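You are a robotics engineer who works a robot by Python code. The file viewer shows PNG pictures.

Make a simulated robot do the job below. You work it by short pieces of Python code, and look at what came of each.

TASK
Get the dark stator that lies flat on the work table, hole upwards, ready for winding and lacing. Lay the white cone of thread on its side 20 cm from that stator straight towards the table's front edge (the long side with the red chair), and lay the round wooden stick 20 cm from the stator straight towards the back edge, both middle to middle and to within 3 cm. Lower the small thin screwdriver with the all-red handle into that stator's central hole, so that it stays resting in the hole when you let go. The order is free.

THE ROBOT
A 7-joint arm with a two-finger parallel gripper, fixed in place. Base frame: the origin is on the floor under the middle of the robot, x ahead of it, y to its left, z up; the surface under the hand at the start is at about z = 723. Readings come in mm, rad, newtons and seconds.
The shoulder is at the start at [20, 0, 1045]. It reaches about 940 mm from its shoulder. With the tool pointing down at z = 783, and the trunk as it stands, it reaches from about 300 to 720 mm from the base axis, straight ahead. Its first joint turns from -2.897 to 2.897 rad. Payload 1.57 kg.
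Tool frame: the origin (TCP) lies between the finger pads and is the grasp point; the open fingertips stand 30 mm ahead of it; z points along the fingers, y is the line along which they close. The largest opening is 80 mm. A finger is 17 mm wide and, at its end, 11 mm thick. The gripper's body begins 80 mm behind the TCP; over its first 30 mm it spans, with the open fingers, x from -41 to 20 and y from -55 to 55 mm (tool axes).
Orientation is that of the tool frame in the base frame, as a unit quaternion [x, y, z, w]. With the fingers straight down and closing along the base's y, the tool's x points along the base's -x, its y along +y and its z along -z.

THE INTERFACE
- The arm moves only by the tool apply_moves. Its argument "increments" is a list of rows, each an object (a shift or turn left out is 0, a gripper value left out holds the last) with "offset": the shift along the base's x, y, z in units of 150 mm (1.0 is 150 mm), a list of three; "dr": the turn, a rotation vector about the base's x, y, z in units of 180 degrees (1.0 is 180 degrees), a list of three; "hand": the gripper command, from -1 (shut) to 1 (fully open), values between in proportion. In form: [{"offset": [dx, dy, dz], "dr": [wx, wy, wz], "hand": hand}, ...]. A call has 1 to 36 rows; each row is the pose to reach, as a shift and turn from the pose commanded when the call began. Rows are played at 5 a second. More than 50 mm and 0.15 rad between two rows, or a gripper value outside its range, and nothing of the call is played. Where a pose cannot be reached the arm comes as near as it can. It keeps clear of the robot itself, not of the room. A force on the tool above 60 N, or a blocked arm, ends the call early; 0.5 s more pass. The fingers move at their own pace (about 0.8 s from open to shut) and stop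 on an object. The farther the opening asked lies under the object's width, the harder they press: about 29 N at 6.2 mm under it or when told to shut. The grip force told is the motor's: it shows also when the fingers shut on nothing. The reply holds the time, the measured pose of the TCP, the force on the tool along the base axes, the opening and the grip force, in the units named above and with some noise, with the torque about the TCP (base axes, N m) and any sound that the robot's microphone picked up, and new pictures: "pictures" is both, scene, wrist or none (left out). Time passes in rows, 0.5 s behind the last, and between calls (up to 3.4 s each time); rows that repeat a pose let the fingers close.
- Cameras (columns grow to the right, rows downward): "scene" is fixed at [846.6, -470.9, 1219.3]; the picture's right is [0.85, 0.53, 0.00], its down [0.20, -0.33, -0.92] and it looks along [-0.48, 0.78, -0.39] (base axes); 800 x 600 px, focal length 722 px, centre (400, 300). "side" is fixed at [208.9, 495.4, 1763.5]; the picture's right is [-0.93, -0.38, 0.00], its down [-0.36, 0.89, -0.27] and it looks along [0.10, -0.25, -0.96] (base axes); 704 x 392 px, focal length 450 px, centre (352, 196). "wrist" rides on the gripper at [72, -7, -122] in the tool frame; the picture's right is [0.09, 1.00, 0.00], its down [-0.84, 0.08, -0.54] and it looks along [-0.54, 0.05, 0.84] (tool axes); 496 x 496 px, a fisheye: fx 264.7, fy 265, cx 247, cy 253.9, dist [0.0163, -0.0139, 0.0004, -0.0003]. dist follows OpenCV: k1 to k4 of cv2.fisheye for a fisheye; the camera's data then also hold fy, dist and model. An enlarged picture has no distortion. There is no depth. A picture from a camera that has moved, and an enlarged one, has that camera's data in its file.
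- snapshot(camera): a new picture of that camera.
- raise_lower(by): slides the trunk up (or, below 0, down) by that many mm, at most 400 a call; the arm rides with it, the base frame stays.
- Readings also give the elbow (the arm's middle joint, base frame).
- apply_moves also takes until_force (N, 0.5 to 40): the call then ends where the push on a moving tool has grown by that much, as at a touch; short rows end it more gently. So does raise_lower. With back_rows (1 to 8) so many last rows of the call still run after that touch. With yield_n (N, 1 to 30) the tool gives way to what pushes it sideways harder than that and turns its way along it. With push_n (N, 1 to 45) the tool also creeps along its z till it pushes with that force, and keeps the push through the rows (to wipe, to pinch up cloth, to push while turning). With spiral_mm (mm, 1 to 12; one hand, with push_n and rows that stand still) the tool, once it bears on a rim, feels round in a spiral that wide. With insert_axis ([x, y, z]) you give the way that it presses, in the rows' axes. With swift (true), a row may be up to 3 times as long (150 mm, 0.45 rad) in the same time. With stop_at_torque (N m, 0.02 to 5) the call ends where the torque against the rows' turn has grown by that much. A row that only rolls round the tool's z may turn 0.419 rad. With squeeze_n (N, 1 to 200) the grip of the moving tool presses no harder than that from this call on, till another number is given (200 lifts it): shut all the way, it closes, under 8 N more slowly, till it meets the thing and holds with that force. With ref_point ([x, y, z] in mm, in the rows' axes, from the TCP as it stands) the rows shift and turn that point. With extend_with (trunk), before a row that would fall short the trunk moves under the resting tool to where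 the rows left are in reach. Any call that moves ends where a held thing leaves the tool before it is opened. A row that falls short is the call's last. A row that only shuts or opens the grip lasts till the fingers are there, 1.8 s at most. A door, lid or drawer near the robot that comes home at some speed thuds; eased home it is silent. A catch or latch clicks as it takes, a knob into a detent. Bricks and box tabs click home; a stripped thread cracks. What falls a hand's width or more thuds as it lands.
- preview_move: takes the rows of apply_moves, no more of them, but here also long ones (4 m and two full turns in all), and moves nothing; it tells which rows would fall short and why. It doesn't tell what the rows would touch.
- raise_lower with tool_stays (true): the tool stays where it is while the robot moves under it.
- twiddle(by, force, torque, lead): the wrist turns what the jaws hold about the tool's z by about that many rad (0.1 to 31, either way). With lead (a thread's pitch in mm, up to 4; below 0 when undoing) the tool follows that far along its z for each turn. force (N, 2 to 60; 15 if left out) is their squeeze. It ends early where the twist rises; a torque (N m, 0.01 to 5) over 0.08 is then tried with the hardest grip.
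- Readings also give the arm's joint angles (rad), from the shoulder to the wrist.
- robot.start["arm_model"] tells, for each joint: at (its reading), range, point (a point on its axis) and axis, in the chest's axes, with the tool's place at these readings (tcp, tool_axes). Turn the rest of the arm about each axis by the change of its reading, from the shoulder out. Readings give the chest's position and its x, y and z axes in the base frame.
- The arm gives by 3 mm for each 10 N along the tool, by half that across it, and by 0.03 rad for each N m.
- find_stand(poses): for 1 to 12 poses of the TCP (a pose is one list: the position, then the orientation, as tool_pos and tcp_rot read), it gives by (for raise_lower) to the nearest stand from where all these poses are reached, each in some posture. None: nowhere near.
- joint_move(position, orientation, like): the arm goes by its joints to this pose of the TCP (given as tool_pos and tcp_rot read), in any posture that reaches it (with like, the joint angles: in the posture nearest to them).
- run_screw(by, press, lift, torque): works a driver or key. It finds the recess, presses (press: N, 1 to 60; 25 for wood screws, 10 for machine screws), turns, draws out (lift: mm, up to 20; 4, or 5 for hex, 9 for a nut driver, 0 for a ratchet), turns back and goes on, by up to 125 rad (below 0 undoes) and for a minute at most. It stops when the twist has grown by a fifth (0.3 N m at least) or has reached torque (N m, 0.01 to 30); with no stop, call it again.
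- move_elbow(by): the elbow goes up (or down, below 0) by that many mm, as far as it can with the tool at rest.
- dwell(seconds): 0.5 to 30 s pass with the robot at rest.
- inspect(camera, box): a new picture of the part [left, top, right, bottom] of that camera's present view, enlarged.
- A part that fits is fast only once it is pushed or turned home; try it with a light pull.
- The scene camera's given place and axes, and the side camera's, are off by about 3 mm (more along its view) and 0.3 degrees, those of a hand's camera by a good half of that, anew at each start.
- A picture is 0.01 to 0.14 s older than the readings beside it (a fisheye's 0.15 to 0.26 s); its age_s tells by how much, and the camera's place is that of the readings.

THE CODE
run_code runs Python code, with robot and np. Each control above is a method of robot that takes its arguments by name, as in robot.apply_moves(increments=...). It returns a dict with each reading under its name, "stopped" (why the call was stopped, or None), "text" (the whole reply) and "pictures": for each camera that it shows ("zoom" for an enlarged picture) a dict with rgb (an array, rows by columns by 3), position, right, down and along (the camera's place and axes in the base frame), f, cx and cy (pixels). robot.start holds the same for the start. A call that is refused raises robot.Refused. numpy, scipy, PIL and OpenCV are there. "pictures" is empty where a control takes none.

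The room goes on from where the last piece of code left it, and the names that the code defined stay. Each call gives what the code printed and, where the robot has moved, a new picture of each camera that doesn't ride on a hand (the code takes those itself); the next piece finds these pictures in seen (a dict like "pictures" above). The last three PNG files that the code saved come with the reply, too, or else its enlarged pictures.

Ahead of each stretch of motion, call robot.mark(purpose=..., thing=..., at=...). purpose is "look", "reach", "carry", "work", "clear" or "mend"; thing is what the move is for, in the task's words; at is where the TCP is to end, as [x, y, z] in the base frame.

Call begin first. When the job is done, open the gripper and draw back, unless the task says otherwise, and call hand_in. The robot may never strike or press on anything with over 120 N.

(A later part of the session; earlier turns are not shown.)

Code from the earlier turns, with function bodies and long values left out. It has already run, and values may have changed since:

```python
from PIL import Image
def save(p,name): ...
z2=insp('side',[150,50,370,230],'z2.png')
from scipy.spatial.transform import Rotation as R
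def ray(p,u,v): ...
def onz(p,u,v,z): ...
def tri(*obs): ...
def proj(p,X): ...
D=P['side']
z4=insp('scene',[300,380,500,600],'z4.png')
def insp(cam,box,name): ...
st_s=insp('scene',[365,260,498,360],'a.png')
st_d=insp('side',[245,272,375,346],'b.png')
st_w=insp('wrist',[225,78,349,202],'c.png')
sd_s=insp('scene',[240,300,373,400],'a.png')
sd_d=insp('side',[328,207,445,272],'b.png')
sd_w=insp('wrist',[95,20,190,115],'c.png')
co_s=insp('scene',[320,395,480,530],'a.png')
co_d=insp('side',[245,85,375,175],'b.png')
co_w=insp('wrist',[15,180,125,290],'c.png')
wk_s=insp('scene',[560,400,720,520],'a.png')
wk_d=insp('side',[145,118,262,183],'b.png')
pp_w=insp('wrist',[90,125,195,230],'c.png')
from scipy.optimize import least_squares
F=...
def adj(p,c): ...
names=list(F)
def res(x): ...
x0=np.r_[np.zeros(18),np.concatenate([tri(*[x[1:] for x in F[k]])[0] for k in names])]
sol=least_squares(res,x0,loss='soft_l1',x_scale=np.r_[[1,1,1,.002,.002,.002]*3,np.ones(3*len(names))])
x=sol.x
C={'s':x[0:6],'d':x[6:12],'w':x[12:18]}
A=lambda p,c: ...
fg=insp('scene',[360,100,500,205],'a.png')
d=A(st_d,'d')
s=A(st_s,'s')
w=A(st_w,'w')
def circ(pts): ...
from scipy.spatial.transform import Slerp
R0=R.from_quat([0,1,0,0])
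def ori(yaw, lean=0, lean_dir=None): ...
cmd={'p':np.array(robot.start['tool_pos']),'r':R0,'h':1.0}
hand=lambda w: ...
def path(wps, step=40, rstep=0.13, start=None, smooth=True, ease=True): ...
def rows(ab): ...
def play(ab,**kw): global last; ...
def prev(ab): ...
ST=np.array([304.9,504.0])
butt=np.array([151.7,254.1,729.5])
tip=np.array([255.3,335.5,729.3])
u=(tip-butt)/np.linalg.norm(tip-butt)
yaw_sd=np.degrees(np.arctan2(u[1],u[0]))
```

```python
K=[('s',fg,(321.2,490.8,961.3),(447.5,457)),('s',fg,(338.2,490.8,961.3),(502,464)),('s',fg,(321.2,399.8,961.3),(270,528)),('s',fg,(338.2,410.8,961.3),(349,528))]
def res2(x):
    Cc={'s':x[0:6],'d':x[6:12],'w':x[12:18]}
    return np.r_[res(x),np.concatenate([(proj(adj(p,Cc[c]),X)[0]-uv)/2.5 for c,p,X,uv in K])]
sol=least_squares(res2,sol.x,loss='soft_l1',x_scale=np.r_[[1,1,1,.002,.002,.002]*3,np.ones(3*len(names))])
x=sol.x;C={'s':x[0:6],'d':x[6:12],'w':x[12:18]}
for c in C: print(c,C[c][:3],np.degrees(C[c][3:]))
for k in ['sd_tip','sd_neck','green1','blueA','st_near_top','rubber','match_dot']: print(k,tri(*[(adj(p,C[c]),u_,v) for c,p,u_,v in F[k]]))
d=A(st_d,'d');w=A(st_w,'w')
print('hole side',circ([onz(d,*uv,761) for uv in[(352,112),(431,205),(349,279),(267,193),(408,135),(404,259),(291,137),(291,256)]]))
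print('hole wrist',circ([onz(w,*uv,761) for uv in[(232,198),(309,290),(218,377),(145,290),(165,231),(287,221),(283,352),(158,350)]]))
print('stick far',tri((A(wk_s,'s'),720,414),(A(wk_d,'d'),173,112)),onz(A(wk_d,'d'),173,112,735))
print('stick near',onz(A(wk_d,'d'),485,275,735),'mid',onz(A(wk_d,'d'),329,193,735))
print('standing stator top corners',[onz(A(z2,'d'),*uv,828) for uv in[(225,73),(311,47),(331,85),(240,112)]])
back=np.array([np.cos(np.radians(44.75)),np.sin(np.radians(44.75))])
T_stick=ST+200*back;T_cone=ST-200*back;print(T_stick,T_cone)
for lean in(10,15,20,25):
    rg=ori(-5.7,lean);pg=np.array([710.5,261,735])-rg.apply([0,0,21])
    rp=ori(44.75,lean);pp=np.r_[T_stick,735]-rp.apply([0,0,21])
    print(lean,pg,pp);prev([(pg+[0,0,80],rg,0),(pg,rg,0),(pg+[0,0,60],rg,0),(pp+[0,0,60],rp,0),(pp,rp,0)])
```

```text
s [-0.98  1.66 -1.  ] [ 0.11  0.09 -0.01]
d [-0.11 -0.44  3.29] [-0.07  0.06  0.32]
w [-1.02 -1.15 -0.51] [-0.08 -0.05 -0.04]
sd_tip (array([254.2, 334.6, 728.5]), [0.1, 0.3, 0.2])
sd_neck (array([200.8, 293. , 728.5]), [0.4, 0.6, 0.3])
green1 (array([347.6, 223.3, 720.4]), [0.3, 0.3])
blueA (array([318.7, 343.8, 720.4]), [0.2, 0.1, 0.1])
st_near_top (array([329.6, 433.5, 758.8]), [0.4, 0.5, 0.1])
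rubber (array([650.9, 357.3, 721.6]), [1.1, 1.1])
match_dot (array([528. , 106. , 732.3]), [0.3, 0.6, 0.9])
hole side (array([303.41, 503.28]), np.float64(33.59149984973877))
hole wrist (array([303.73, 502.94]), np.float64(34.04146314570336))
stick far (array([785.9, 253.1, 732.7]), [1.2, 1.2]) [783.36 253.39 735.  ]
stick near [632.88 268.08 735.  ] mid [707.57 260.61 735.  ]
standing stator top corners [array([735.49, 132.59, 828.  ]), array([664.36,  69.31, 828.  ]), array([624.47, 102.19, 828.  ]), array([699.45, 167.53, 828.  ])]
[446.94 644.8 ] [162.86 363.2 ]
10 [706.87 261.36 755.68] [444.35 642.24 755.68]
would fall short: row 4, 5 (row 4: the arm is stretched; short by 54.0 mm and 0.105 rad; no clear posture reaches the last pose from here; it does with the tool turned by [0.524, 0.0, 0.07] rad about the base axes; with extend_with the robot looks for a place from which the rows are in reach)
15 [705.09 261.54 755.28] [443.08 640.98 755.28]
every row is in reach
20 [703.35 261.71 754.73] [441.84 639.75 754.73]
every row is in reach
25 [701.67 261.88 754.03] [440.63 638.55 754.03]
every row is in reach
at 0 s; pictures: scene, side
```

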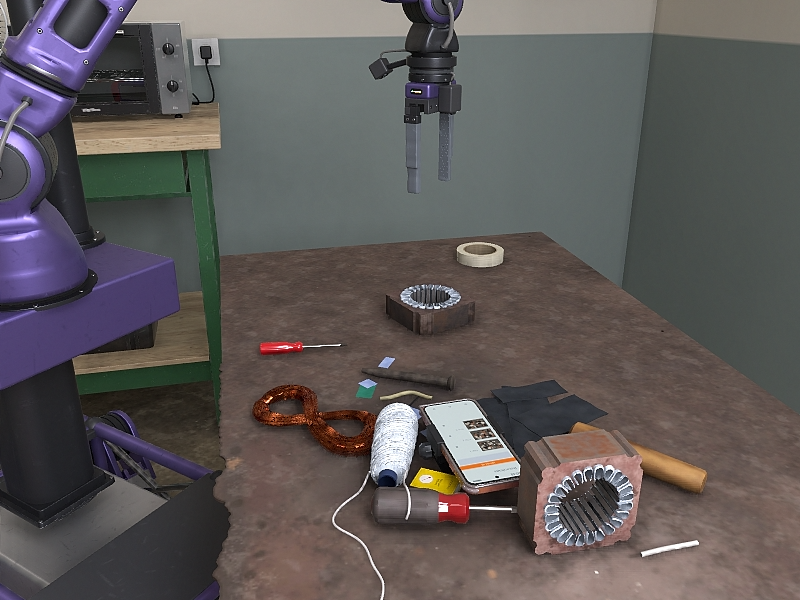

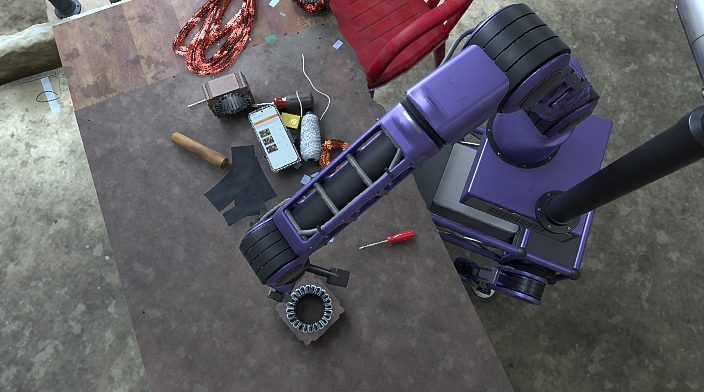

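```python
ST=np.array([303.8,503.2]);T_stick=ST+200*back;T_cone=ST-200*back
rg=ori(-5.7,22);c_stick=np.array([708.5,260.6,735]);pg=c_stick-rg.apply([0,0,22])
pre=pg-rg.apply([0,0,60])
robot.mark(purpose='reach',thing='round wooden stick',at=pg.round(1).tolist())
ab=path([(pre-rg.apply([0,0,45]),rg,hand(56)),(pre,rg,hand(56))],step=45);print(len(ab))
r=play(ab,pictures='wrist')
w1=r['pictures']['wrist']
w1=robot.snapshot(camera='wrist')['pictures']['wrist']
Image.fromarray(w1['rgb']).resize((992,992),Image.LANCZOS).save('w.png')
w1z=insp('wrist',[150,80,350,280],'a.png')
```

```text
11
clock: 2.7
tool_pos: [678.3, 263.8, 809.7]
tcp_rot: [0.048, 0.98, -0.009, 0.191]
wrist_force: [-0.3, -0.6, -0.9]
ft_torque: [-0.06, 0.02, -0.02]
gripper_width: 56.0
grip_force: 0.0
joint angles: [-0.49, 1.051, -0.089, 1.14, -0.208, 0.635, 0.705]
elbow: [314.8, 150.1, 1194.2]
joints allow a turn about the tool's z of: [2.793, -4.189]
trunk travel left (down, up): [-60.0, 55.0]
chest position: [-0.6, -0.1, 1043.8]
chest axes: [[1.0, 0.0, 0.0002], [0.0, 1.0, 0.0], [-0.0002, 0.0, 1.0]]
stopped None cmd [677.93 263.65 811.03] rot err deg [ 0.03 -0.06  0.1 ]
a.png (496, 496, 3) 529.8 239.4 436.5
at 3 s; pictures: scene, side, w.png, a.png
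```

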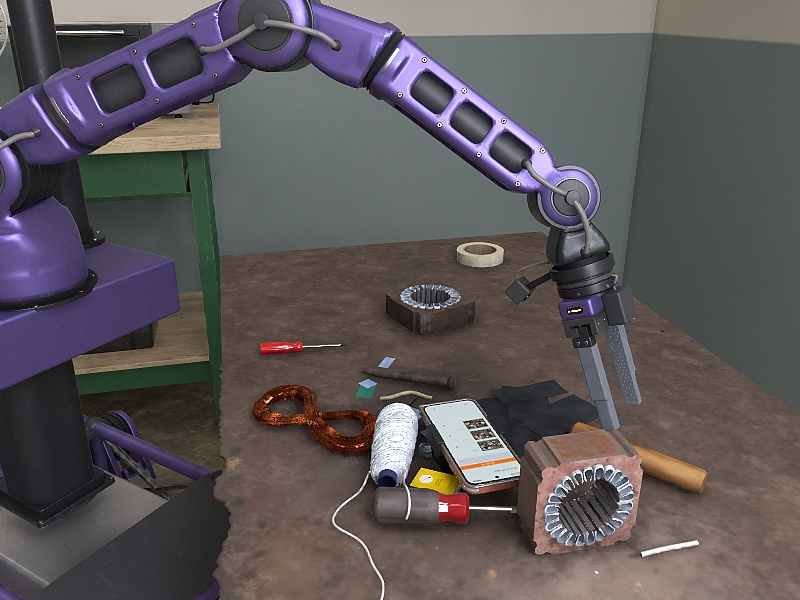

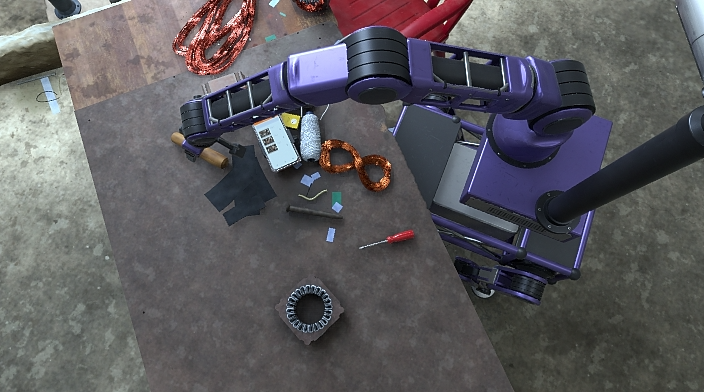

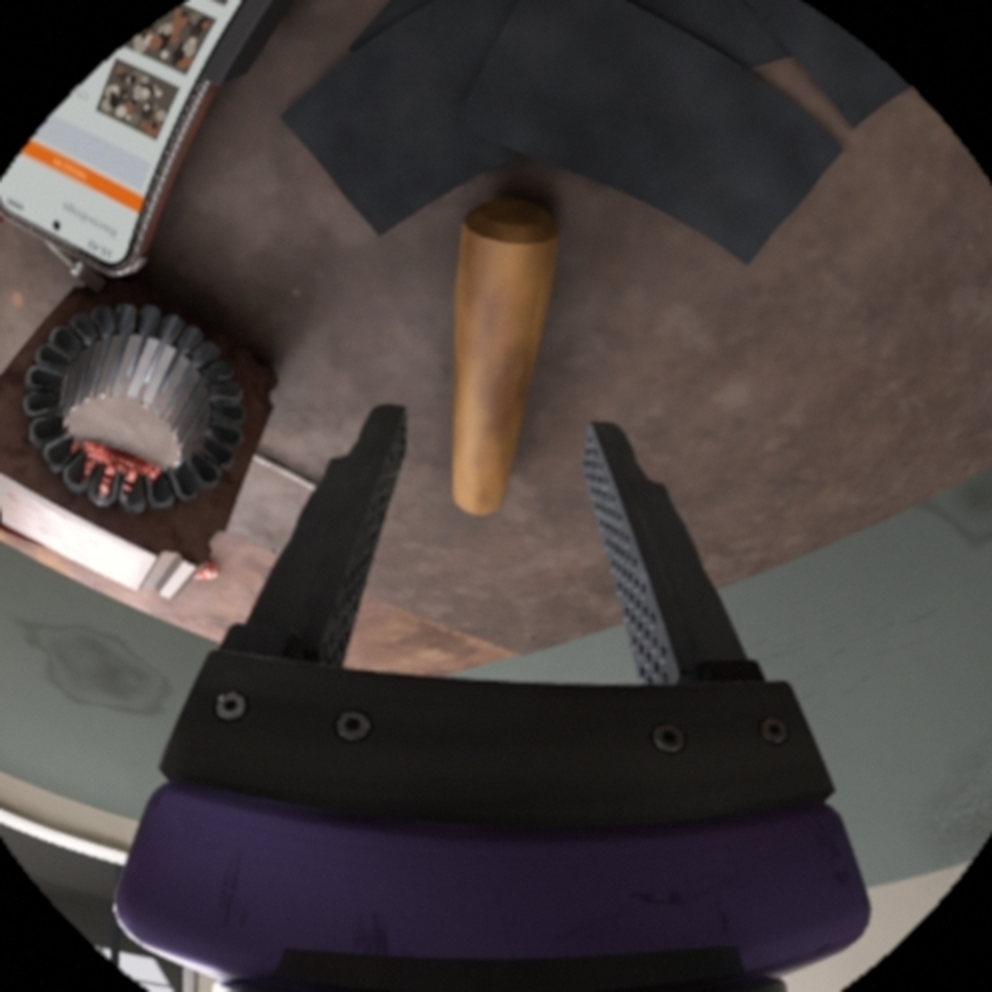

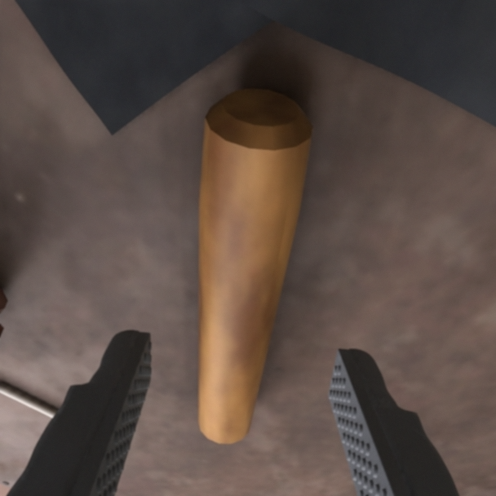

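```python
# wrist correction expressed in the tool frame
cw_t=np.r_[R0.inv().apply(C['w'][:3]),R0.inv().apply(C['w'][3:])]
def AW(p,r=None):
    r=r or cmd['r']; return adj(p,np.r_[r.apply(cw_t[:3]),r.apply(cw_t[3:])])
w1a=AW(w1);w1za=AW(w1z)
for ww,wz in((w1,w1z),(w1a,w1za)):
    print('near end',tri((wz,259,107),(A(wk_d,'d'),487,276)))
    print('rubber',tri((ww,374.5,131.5),(A(wk_s,'s'),241,68),(A(z2,'d'),230.5,316)), tri((wz,113,134),(A(wk_d,'d'),517,177)))
    print('speck',tri((wz,20,197),(A(wk_d,'d'),511,81)))
    print('phone cam',tri((ww,28,112.3),(A(z4,'s'),665,264.5),(A(co_d,'d'),142.5,115)))
    print([onz(wz,*uv,735) for uv in[(259,107),(251,200),(239,300),(225,428),(200,300),(278,300)]])
```

```text
near end (array([631.2, 268.8, 738.3]), [0.6, 0.6])
rubber (array([650.9, 357.2, 721.7]), [0.1, 1.0, 1.1]) (array([636.3, 228. , 744. ]), [0.5, 0.5])
speck (array([667.7, 184.4, 721.6]), [0.7, 0.7])
phone cam (array([603.6, 116.5, 755.7]), [0.6, 0.3, 0.3])
[array([633.21, 268.75, 735.  ]), array([660.81, 266.62, 735.  ]), array([701.75, 262.15, 735.  ]), array([785.55, 253.71, 735.  ]), array([702.  , 247.06, 735.  ]), array([701.5 , 277.15, 735.  ])]
near end (array([633.4, 267.4, 731.6]), [0.1, 0.1])
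rubber (array([650.8, 356.8, 721.2]), [1.0, 1.5, 0.8]) (array([643.7, 222.6, 726. ]), [0.2, 0.2])
speck (array([666.6, 184.3, 722.5]), [0.1, 0.1])
phone cam (array([603.2, 116.4, 755.8]), [0.2, 0.2, 0.1])
[array([632.14, 267.43, 735.  ]), array([659.62, 265.28, 735.  ]), array([700.39, 260.78, 735.  ]), array([783.91, 252.27, 735.  ]), array([700.64, 245.75, 735.  ]), array([700.15, 275.71, 735.  ])]
at 3 s; pictures: none, as the robot has not moved
```

```python
pg=pg+[0,0,1.5]
ab=path([(pg,rg,hand(56))],step=28)+[(pg,rg,-1)]
r=play(ab,pictures='wrist')
Image.fromarray(r['pictures']['wrist']['rgb']).resize((992,992),Image.LANCZOS).save('w.png')
```

```text
clock: 4.7
tool_pos: [701.1, 263.0, 756.8]
tcp_rot: [0.048, 0.98, -0.009, 0.191]
wrist_force: [-0.2, -0.2, 0.1]
ft_torque: [-0.01, 0.02, -0.01]
gripper_width: 26.7
grip_force: 28.6
joint angles: [-0.464, 1.208, -0.084, 0.983, -0.202, 0.632, 0.691]
elbow: [334.1, 152.9, 1137.4]
joints allow a turn about the tool's z of: [2.793, -4.014]
trunk travel left (down, up): [-60.0, 55.0]
chest position: [-0.5, -0.1, 1043.7]
chest axes: [[1.0, 0.0, 0.0], [0.0, 1.0, 0.0], [0.0, 0.0, 1.0]]
stopped None cmd [700.3  261.42 756.9 ] rot err deg [ 0.03 -0.06  0.1 ]
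at 5 s; pictures: scene, side, w.png
```

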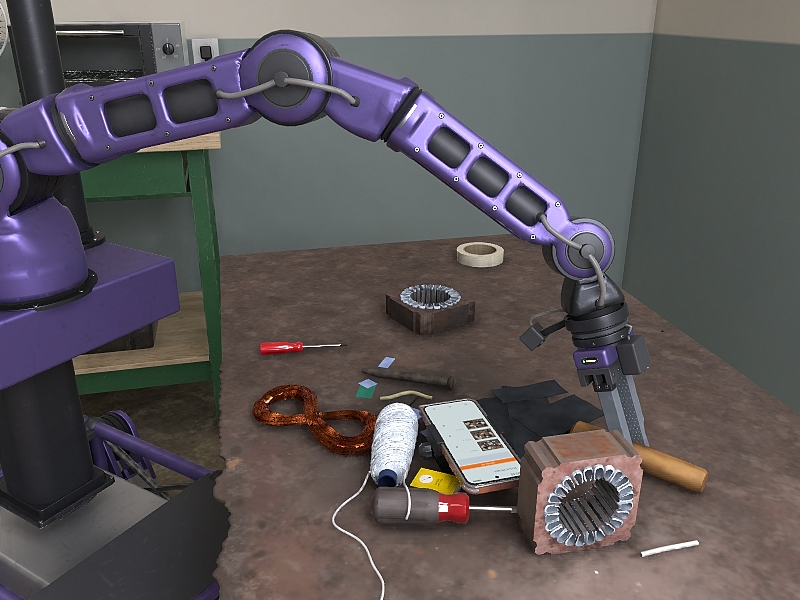

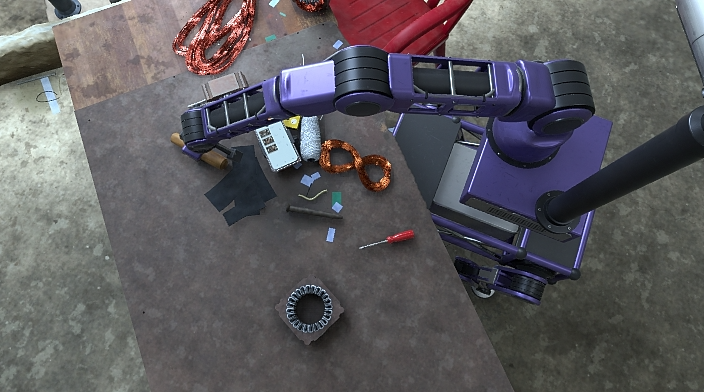

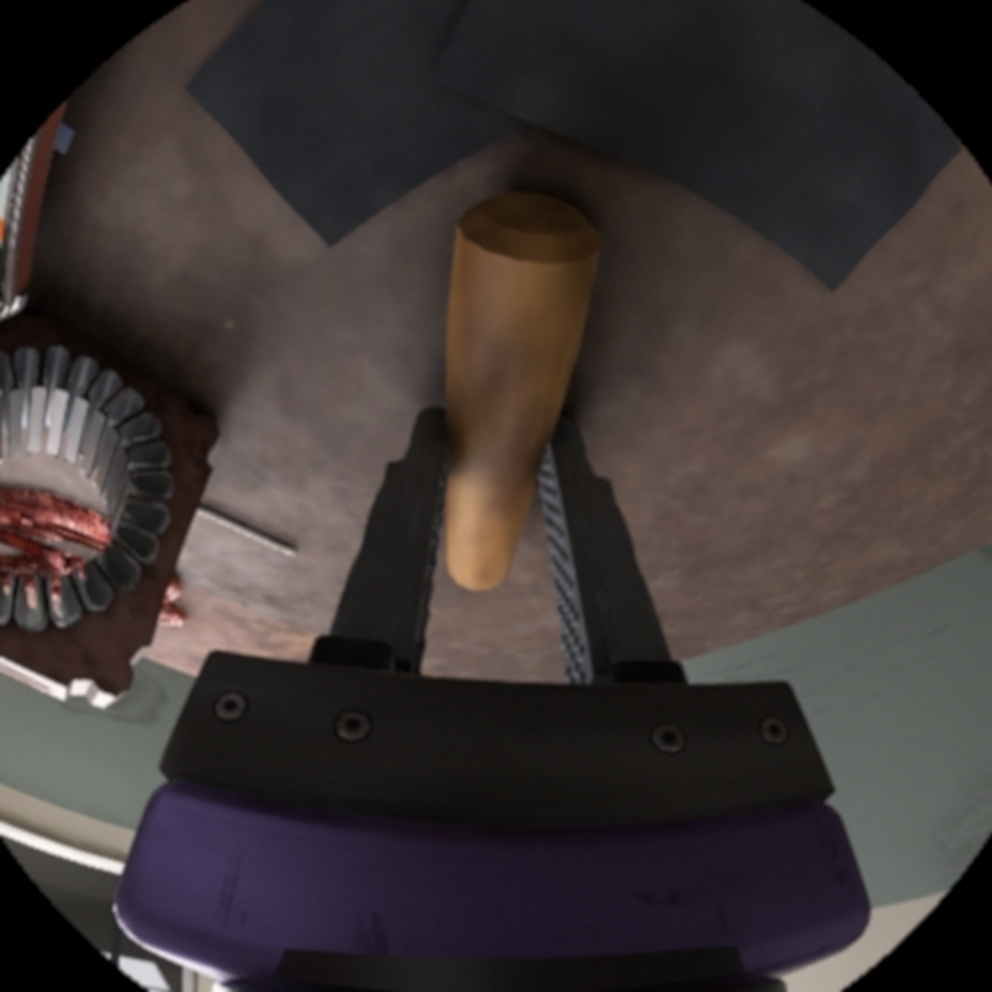

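```python
off=rg.inv().apply(np.array([708.5,261.5,735])-pg)
rp=ori(44.75,22);pp=np.r_[T_stick,735]-rp.apply([off[0],0,off[2]])
robot.mark(purpose='carry',thing='round wooden stick',at=pp.round(1).tolist())
ab=path([(pg+[0,0,55],rg,-1),(pp+[0,0,55],rp,-1),(pp+[0,0,6],rp,-1)],step=38);print(len(ab),pp)
r=play(ab,pictures='wrist')
Image.fromarray(r['pictures']['wrist']['rgb']).resize((992,992),Image.LANCZOS).save('w.png')
_=insp('scene',[470,240,603,340],'a.png')
```

```text
16 [440.05 638.26 756.9 ]
clock: 7.2
tool_pos: [508.0, 543.2, 810.6]
tcp_rot: [-0.271, 0.944, 0.051, 0.182]
wrist_force: [0.1, 0.5, 0.3]
ft_torque: [0.01, 0.05, 0.01]
gripper_width: 0.4
grip_force: 22.5
joint angles: [-0.84, 1.094, 0.073, 1.047, -0.297, 0.656, 0.506]
elbow: [242.2, 253.1, 1177.5]
joints allow a turn about the tool's z of: [2.967, -3.84]
trunk travel left (down, up): [-60.0, 55.0]
chest position: [-0.4, -0.2, 1043.8]
chest axes: [[1.0, 0.0, -0.0001], [0.0, 1.0, 0.0002], [0.0001, -0.0002, 1.0]]
stopped in row 12: the held thing left the tool; the commanded pose is now the measured one
stopped stopped in row 12: the held thing left the tool; the commanded pose is now the measured one cmd [508.  543.2 810.6] rot err deg [0. 0. 0.]
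a.png (600, 800, 3) 4329.1 -419.0 360.0
at 7 s; pictures: scene, side, w.png, a.png
```

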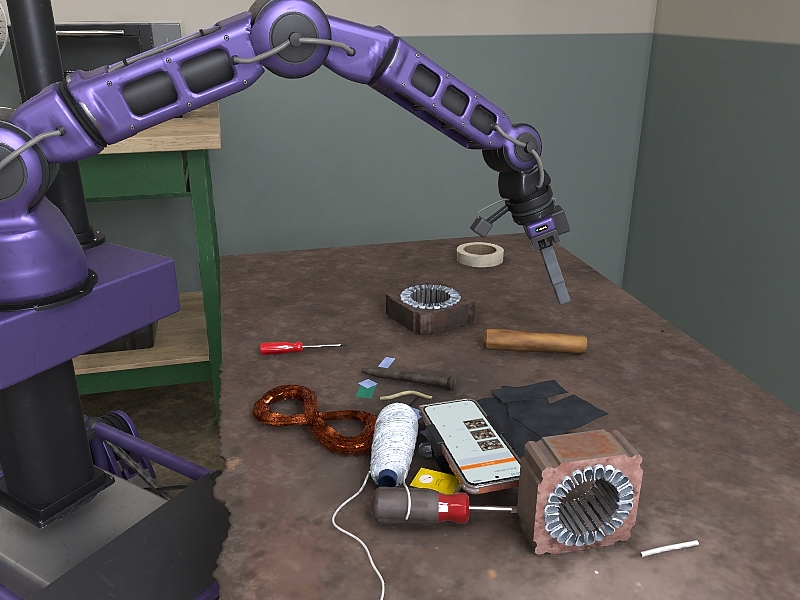

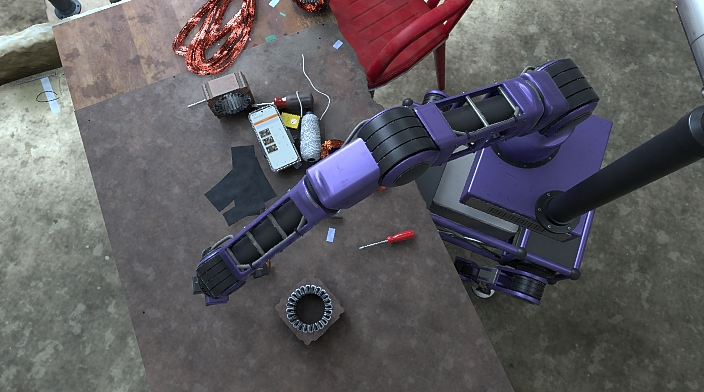

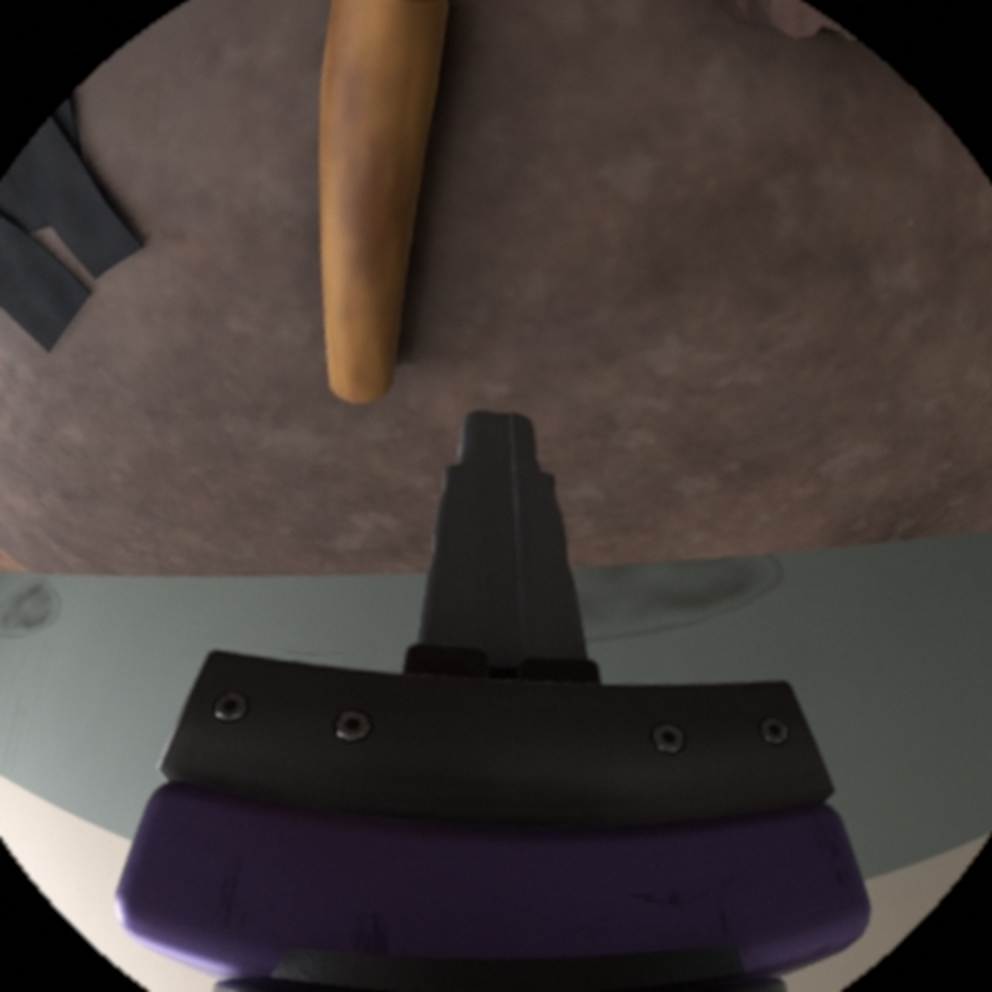

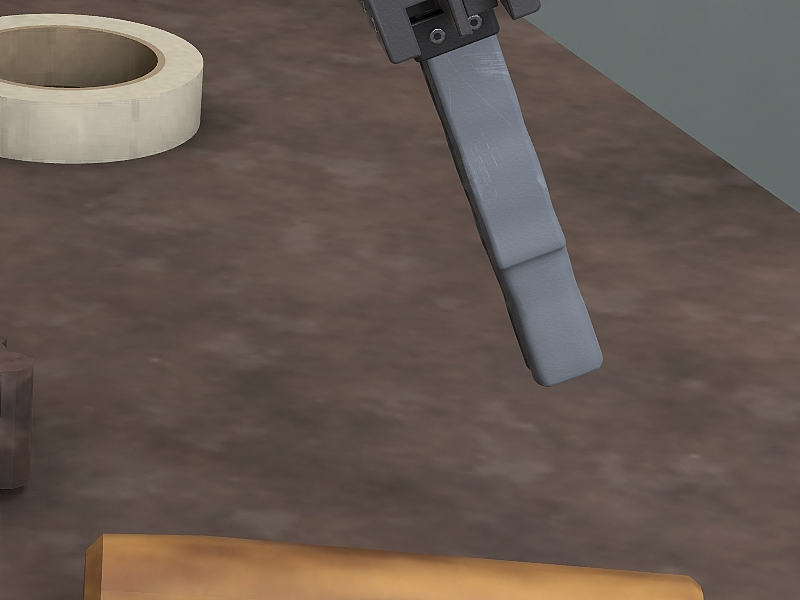

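```python
w2=robot.snapshot(camera='wrist')['pictures']['wrist']
Image.fromarray(w2['rgb']).resize((992,992),Image.LANCZOS).save('w.png')
s2=insp('scene',[470,270,603,370],'a.png')
d2=insp('side',[180,235,350,350],'b.png')
print('finger corner proj',[proj(A(s2,'s'),cmd['p']+cmd['r'].apply(v)) for v in[(8.5,-11,30),(-8.5,-11,30)]])
```

```text
a.png (600, 800, 3) 4329.1 -419.0 180.0
b.png (392, 704, 3) 1533.8 648.6 -132.9
finger corner proj [array([[542.1 , 211.81]]), array([[605.4, 189.1]])]
at 7 s; pictures: w.png, a.png, b.png
```

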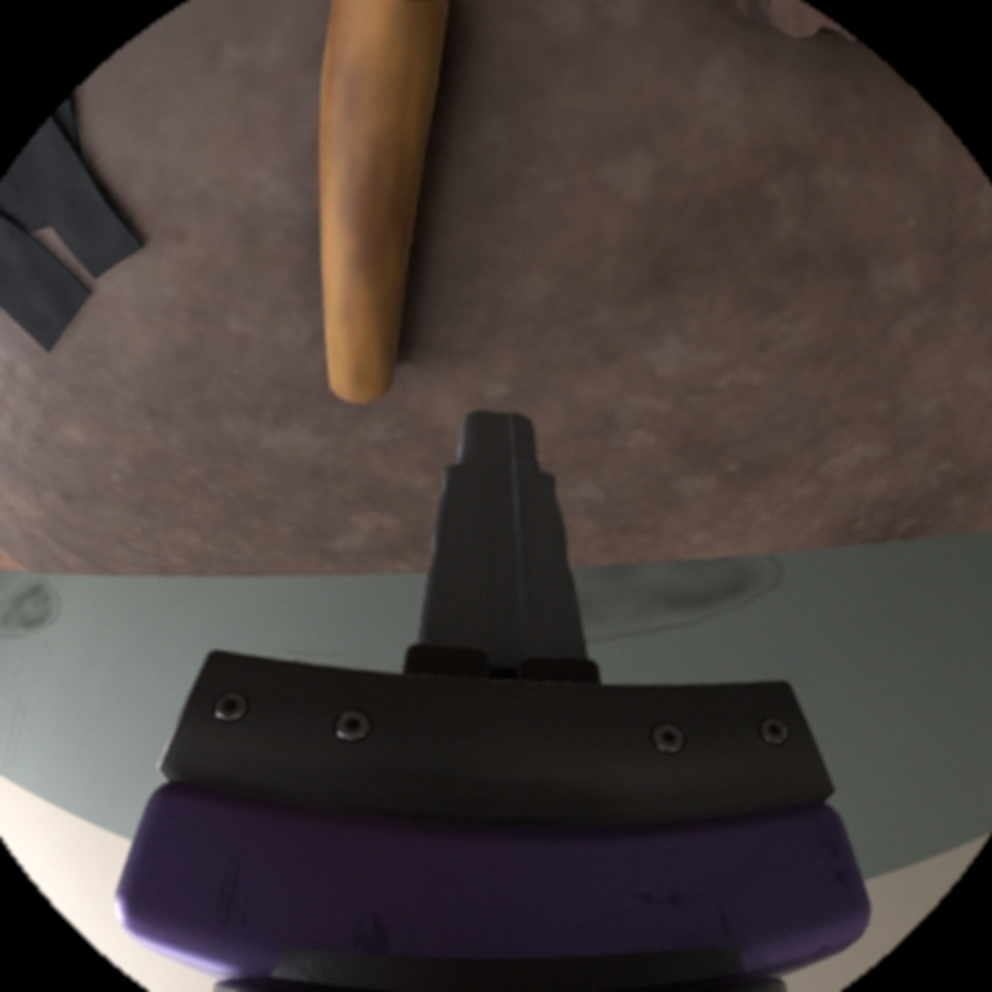

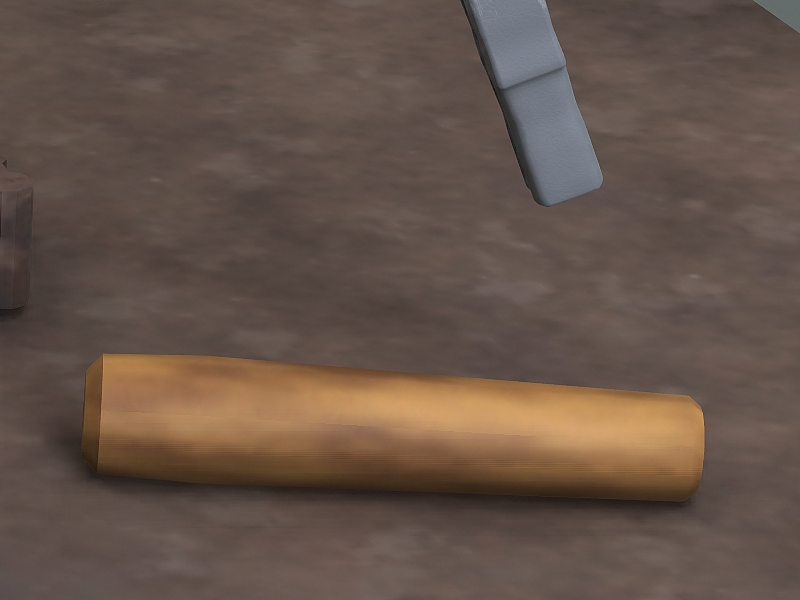

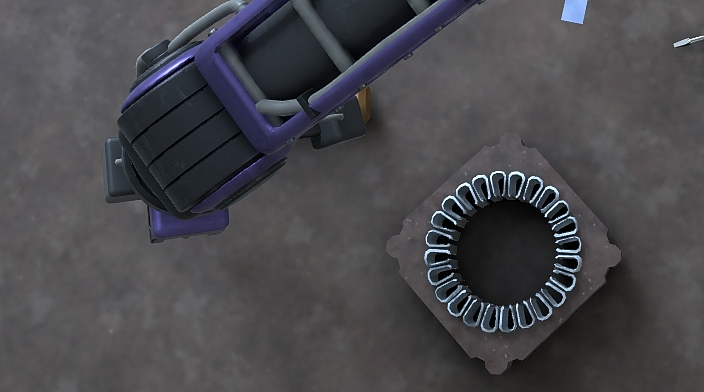

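```python
w2a=AW(w2);s2a=A(s2,'s')
wg=dict(w1a);wg['position']=w1a['position']+np.array([701.1,263.0,756.8])-np.array([678.3,263.8,809.7])
print('rubber w1,wg,w2',tri((w1a,374.5,131.5),(wg,417,146),(w2a,25,175.5)), tri((w1,374.5,131.5),(w2,25,175.5)))
print('speck',tri((w1za,20,197),(wg,114.5,162)))
def linedist(o,d,a,b):
    e=(b-a)/np.linalg.norm(b-a);n=np.cross(d,e);n/=np.linalg.norm(n)
    M=np.c_[e,-d];t=np.linalg.lstsq(M,o-a,rcond=None)[0]
    return abs((o-a)@n),t[0]
for ww in (w2,w2a):
    sil=[(s2a,200,356),(s2a,200,484),(s2a,400,371),(s2a,400,491),(s2a,680,395),(s2a,680,501),(ww,160,75),(ww,214,75),(ww,161.5,140),(ww,203.5,140),(ww,164,185),(ww,197.5,185)]
    def rs(x):
        a=np.array([440,x[0],x[1]]);b=np.array([570,x[2],x[3]]);out=[]
        for p,u_,v in sil:
            dd,t=linedist(*ray(p,u_,v),a,b);out.append(dd-(x[4]+x[5]*t/150))
        return out
    a0=onz(s2a,85,413,735);b0=onz(s2a,700,448,735)
    so=least_squares(rs,[a0[1],735,b0[1],735,15,0]);print(a0,b0,so.x,np.round(so.fun,1))
a=np.array([440,so.x[0],so.x[1]]);b=np.array([570,so.x[2],so.x[3]]);e=(b-a)/np.linalg.norm(b-a)
ends=[a+e*linedist(*ray(s2a,*uv),a,b)[1] for uv in[(86,413),(703,448)]];print(ends,np.mean(ends,0),np.degrees(np.arctan2(e[1],e[0])),np.linalg.norm(ends[1]-ends[0]))
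```

```text
rubber w1,wg,w2 (array([651. , 356.6, 721.8]), [1.3, 0.3, 1.3]) (array([652. , 358. , 721.7]), [1.1, 1.1])
speck (array([668.4, 182.6, 719.4]), [0.1, 0.1])
[429.55 450.31 735.  ] [570.3  513.25 735.  ] [455.01 734.97 517.34 732.89  17.01  -3.74] [-0.3 -0.2  0.  -0.2 -0.3 -0.1  0.3  0.3  0.   0.2  0.1  0. ]
[429.55 450.31 735.  ] [570.3  513.25 735.  ] [453.77 735.51 515.89 733.51  16.96  -3.77] [-0.3 -0.1  0.1 -0.1 -0.2 -0.1  0.3  0.2 -0.   0.2  0.1 -0. ]
[array([430.35, 449.16, 735.66]), array([570.29, 516.03, 733.51])] [500.32 482.6  734.58] 25.543295442424785 155.1135985023862
at 7 s; pictures: none, as the robot has not moved
```

```python
c_stick=np.array([500.4,483.0,734.6]);e[2]=0
rg=ori(25.5,15);gp=c_stick-4*e;pg=gp-rg.apply([0,0,18])
rp=ori(44.75,15);pp=np.r_[T_stick-4*back,734.6]-rp.apply([0,0,18])
print(pg,pp)
ab=path([(pg+[0,0,48],rg,hand(56)),(pg+[0,0,40],rg,hand(56))],step=25,smooth=False)
ab+=[(pg+[0,0,22],rg,hand(56)),(pg+[0,0,6],rg,hand(56))]
pv=robot.preview_move(increments=rows(ab+[(pg,rg,-1),(pp+[0,0,25],rp,-1),(pp,rp,-1)]))['text'];print(pv)
if pv.startswith('every'):
    robot.mark(purpose='mend',thing='round wooden stick',at=pg.round(1).tolist())
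    r=play(ab)
    r=play([(pg+[0,0,dz],rg,hand(56)) for dz in(4,2,0.5,-1,-2.5,-4)],until_force=3,pictures='wrist')
    Image.fromarray(r['pictures']['wrist']['rgb']).resize((992,992),Image.LANCZOS).save('w.png')
    s3=insp('scene',[470,270,603,370],'a.png')
```

```text
[492.59 479.27 751.99] [439.69 637.91 751.99]
every row is in reach
clock: 8.9
tool_pos: [493.7, 478.6, 758.4]
tcp_rot: [-0.218, 0.967, 0.03, 0.13]
wrist_force: [0.1, -0.8, 0.9]
ft_torque: [0.01, 0.02, -0.01]
gripper_width: 55.9
grip_force: 0.1
joint angles: [-0.791, 1.079, 0.056, 1.225, -0.255, 0.6, 0.559]
elbow: [254.8, 236.8, 1182.5]
joints allow a turn about the tool's z of: [3.142, -4.014]
trunk travel left (down, up): [-60.0, 55.0]
chest position: [-0.5, -0.1, 1043.8]
chest axes: [[1.0, 0.0, 0.0], [0.0, 1.0, 0.0001], [0.0, -0.0001, 1.0]]
stopped None cmd [492.59 479.27 757.99] rot err deg [ 0.21 -0.27 -0.08]
clock: 10.3
tool_pos: [493.7, 479.8, 754.7]
tcp_rot: [-0.218, 0.967, 0.03, 0.13]
wrist_force: [0.0, -0.4, -0.5]
ft_torque: [0.03, 0.01, 0.01]
gripper_width: 55.9
grip_force: 0.1
joint angles: [-0.794, 1.087, 0.054, 1.223, -0.255, 0.597, 0.562]
elbow: [253.1, 243.6, 1178.1]
joints allow a turn about the tool's z of: [3.142, -4.014]
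trunk travel left (down, up): [-60.0, 55.0]
chest position: [-0.5, -0.1, 1043.7]
chest axes: [[1.0, 0.0, 0.0], [0.0, 1.0, 0.0], [0.0, 0.0, 1.0]]
stopped in row 4: the force on the tool changed by as much as was asked; the commanded pose now lies on the row's line, as far along as the tool got
stopped stopped in row 4: the force on the tool changed by as much as was asked; the commanded pose now lies on the row's line, as far along as the tool got cmd [493.7 479.8 754.7] rot err deg [0. 0. 0.]
a.png (600, 800, 3) 4329.1 -419.0 180.0
at 10 s; pictures: scene, side, w.png, a.png
```

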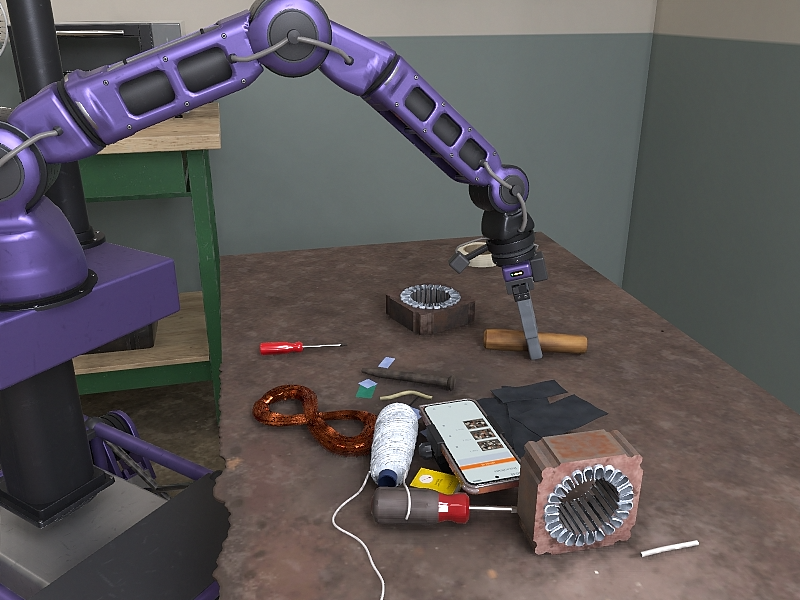

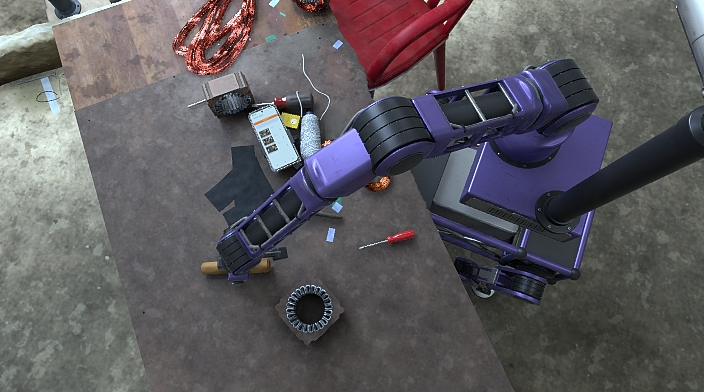

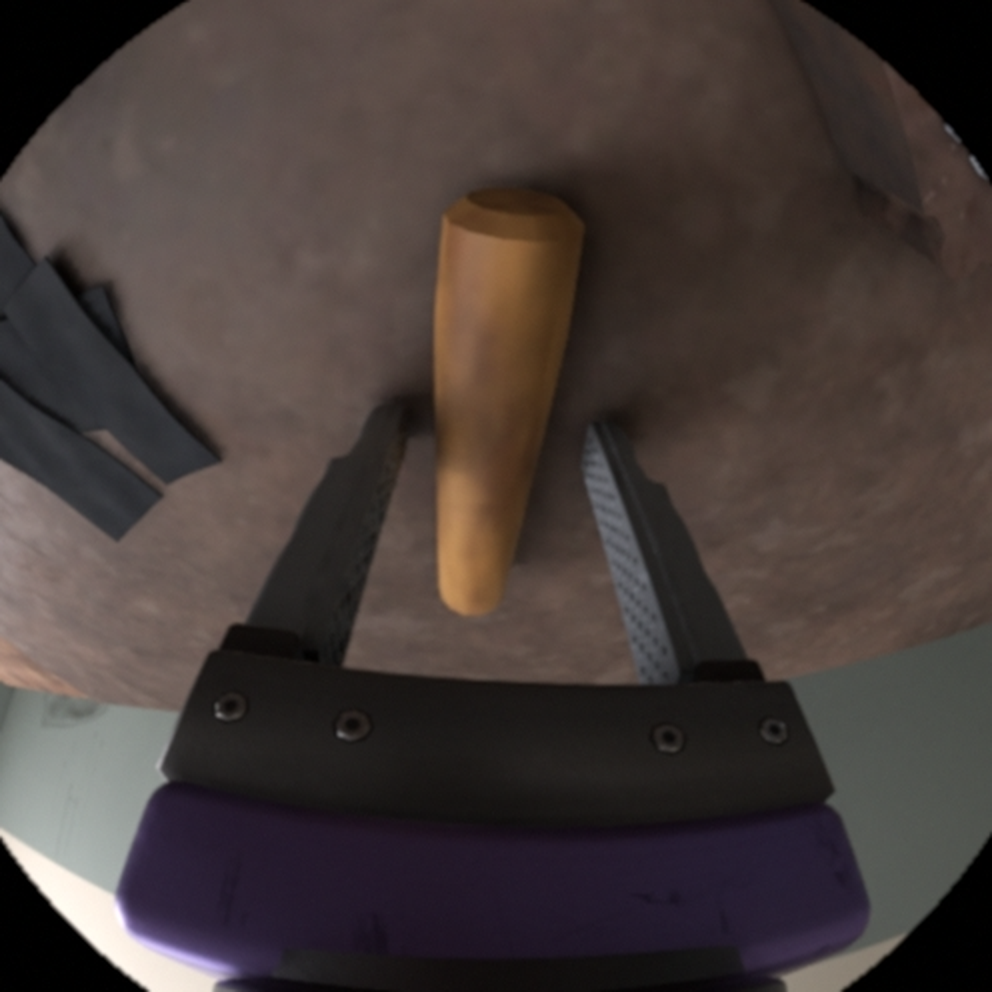

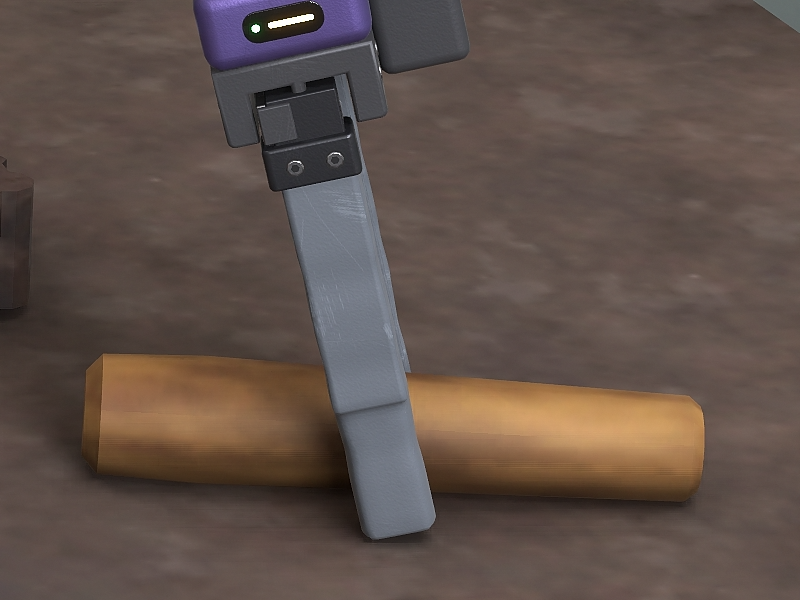

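```python
print('finger corner proj',[proj(A(s3,'s'),cmd['p']+cmd['r'].apply(v)) for v in[(8.5,-39,30),(-8.5,-39,30)]])
pg=cmd['p']+[0,0,0.4];rg=cmd['r']
r=play([(pg,rg,-1)],pictures='wrist')
g1=insp('wrist',[150,80,350,320],'a.png')
s4=insp('scene',[470,270,603,370],'b.png')
```

```text
finger corner proj [array([[368.6 , 538.23]]), array([[437.19, 525.33]])]
clock: 11.0
tool_pos: [494.1, 478.4, 754.7]
tcp_rot: [-0.218, 0.967, 0.03, 0.13]
wrist_force: [-0.6, -0.2, -0.1]
ft_torque: [0.03, 0.0, -0.02]
gripper_width: 26.3
grip_force: 29.3
joint angles: [-0.792, 1.087, 0.054, 1.223, -0.255, 0.595, 0.56]
elbow: [253.7, 239.9, 1180.8]
joints allow a turn about the tool's z of: [3.142, -4.014]
trunk travel left (down, up): [-60.0, 55.0]
chest position: [-0.5, -0.1, 1043.7]
chest axes: [[1.0, 0.0, 0.0], [0.0, 1.0, 0.0], [0.0, 0.0, 1.0]]
stopped None cmd [493.7 479.8 755.1] rot err deg [0. 0. 0.]
a.png (496, 496, 3) 457.4 240.5 373.2
b.png (600, 800, 3) 4329.1 -419.0 180.0
at 11 s; pictures: scene, side, a.png, b.png
```

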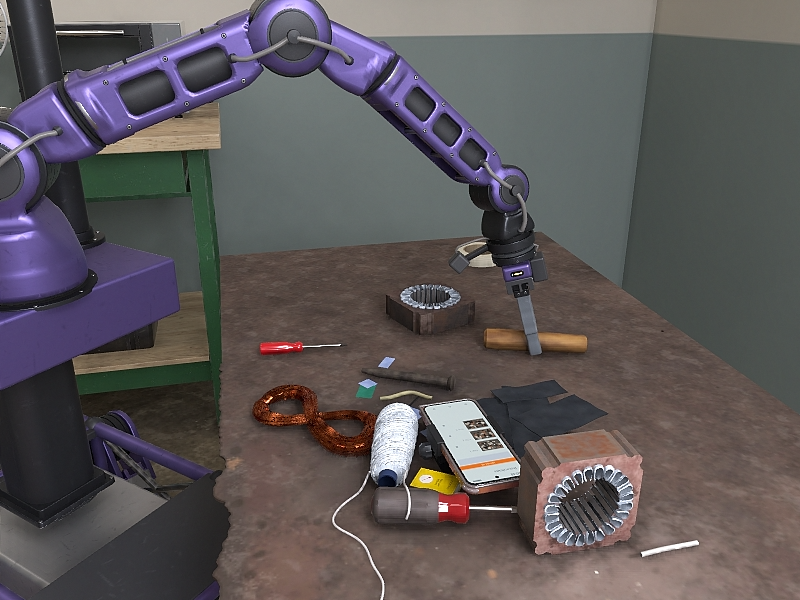

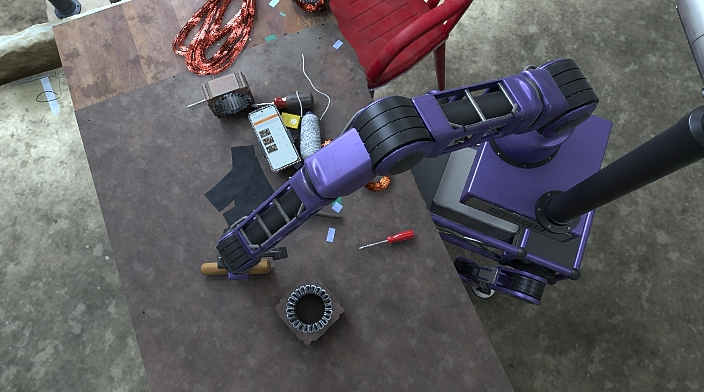

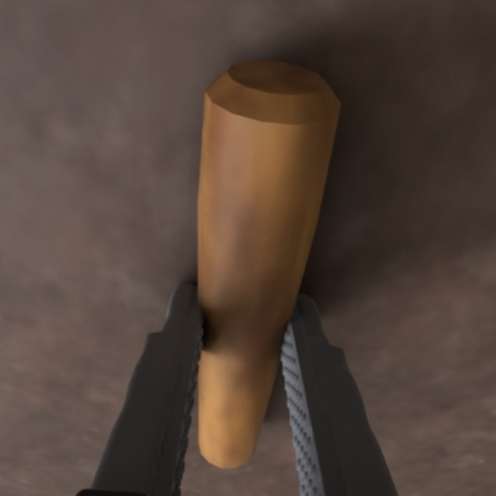

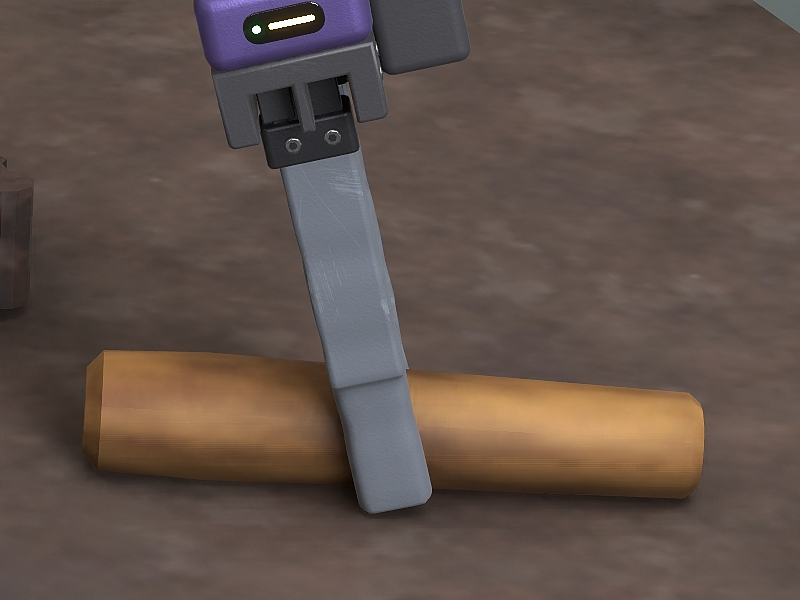

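```python
off=rg.inv().apply(c_stick-pg)
pp=np.r_[T_stick,734.6]-rp.apply([off[0],0,off[2]]);print(pp)
robot.mark(purpose='carry',thing='round wooden stick',at=pp.round(1).tolist())
ab=path([(pg+[0,0,20],rg,-1),((pg+pp)/2+[7,7,22],ori(35,15),-1),(pp+[0,0,20],rp,-1),(pp+[0,0,4],rp,-1)],step=20);print(len(ab))
r=play(ab)
g2=insp('wrist',[150,80,350,320],'a.png')
s5=insp('scene',[480,225,613,325],'b.png')
```

```text
[440.65 638.86 755.14]
12
clock: 13.9
tool_pos: [440.7, 638.3, 758.0]
tcp_rot: [-0.378, 0.917, 0.049, 0.12]
wrist_force: [0.0, -0.3, -0.4]
ft_torque: [0.0, 0.03, 0.02]
gripper_width: 26.3
grip_force: 29.1
joint angles: [-0.97, 1.477, 0.18, 0.391, -0.262, 1.03, 0.291]
elbow: [218.1, 300.4, 1042.7]
joints allow a turn about the tool's z of: [2.793, -3.316]
trunk travel left (down, up): [-60.0, 55.0]
chest position: [-0.5, -0.1, 1043.7]
chest axes: [[1.0, 0.0, 0.0], [0.0, 1.0, 0.0], [0.0, 0.0, 1.0]]
stopped None cmd [440.65 638.86 759.14] rot err deg [-0.11  0.04  0.05]
a.png (496, 496, 3) 457.4 240.5 373.2
b.png (600, 800, 3) 4329.1 -479.0 450.0
at 14 s; pictures: scene, side, a.png, b.png
```

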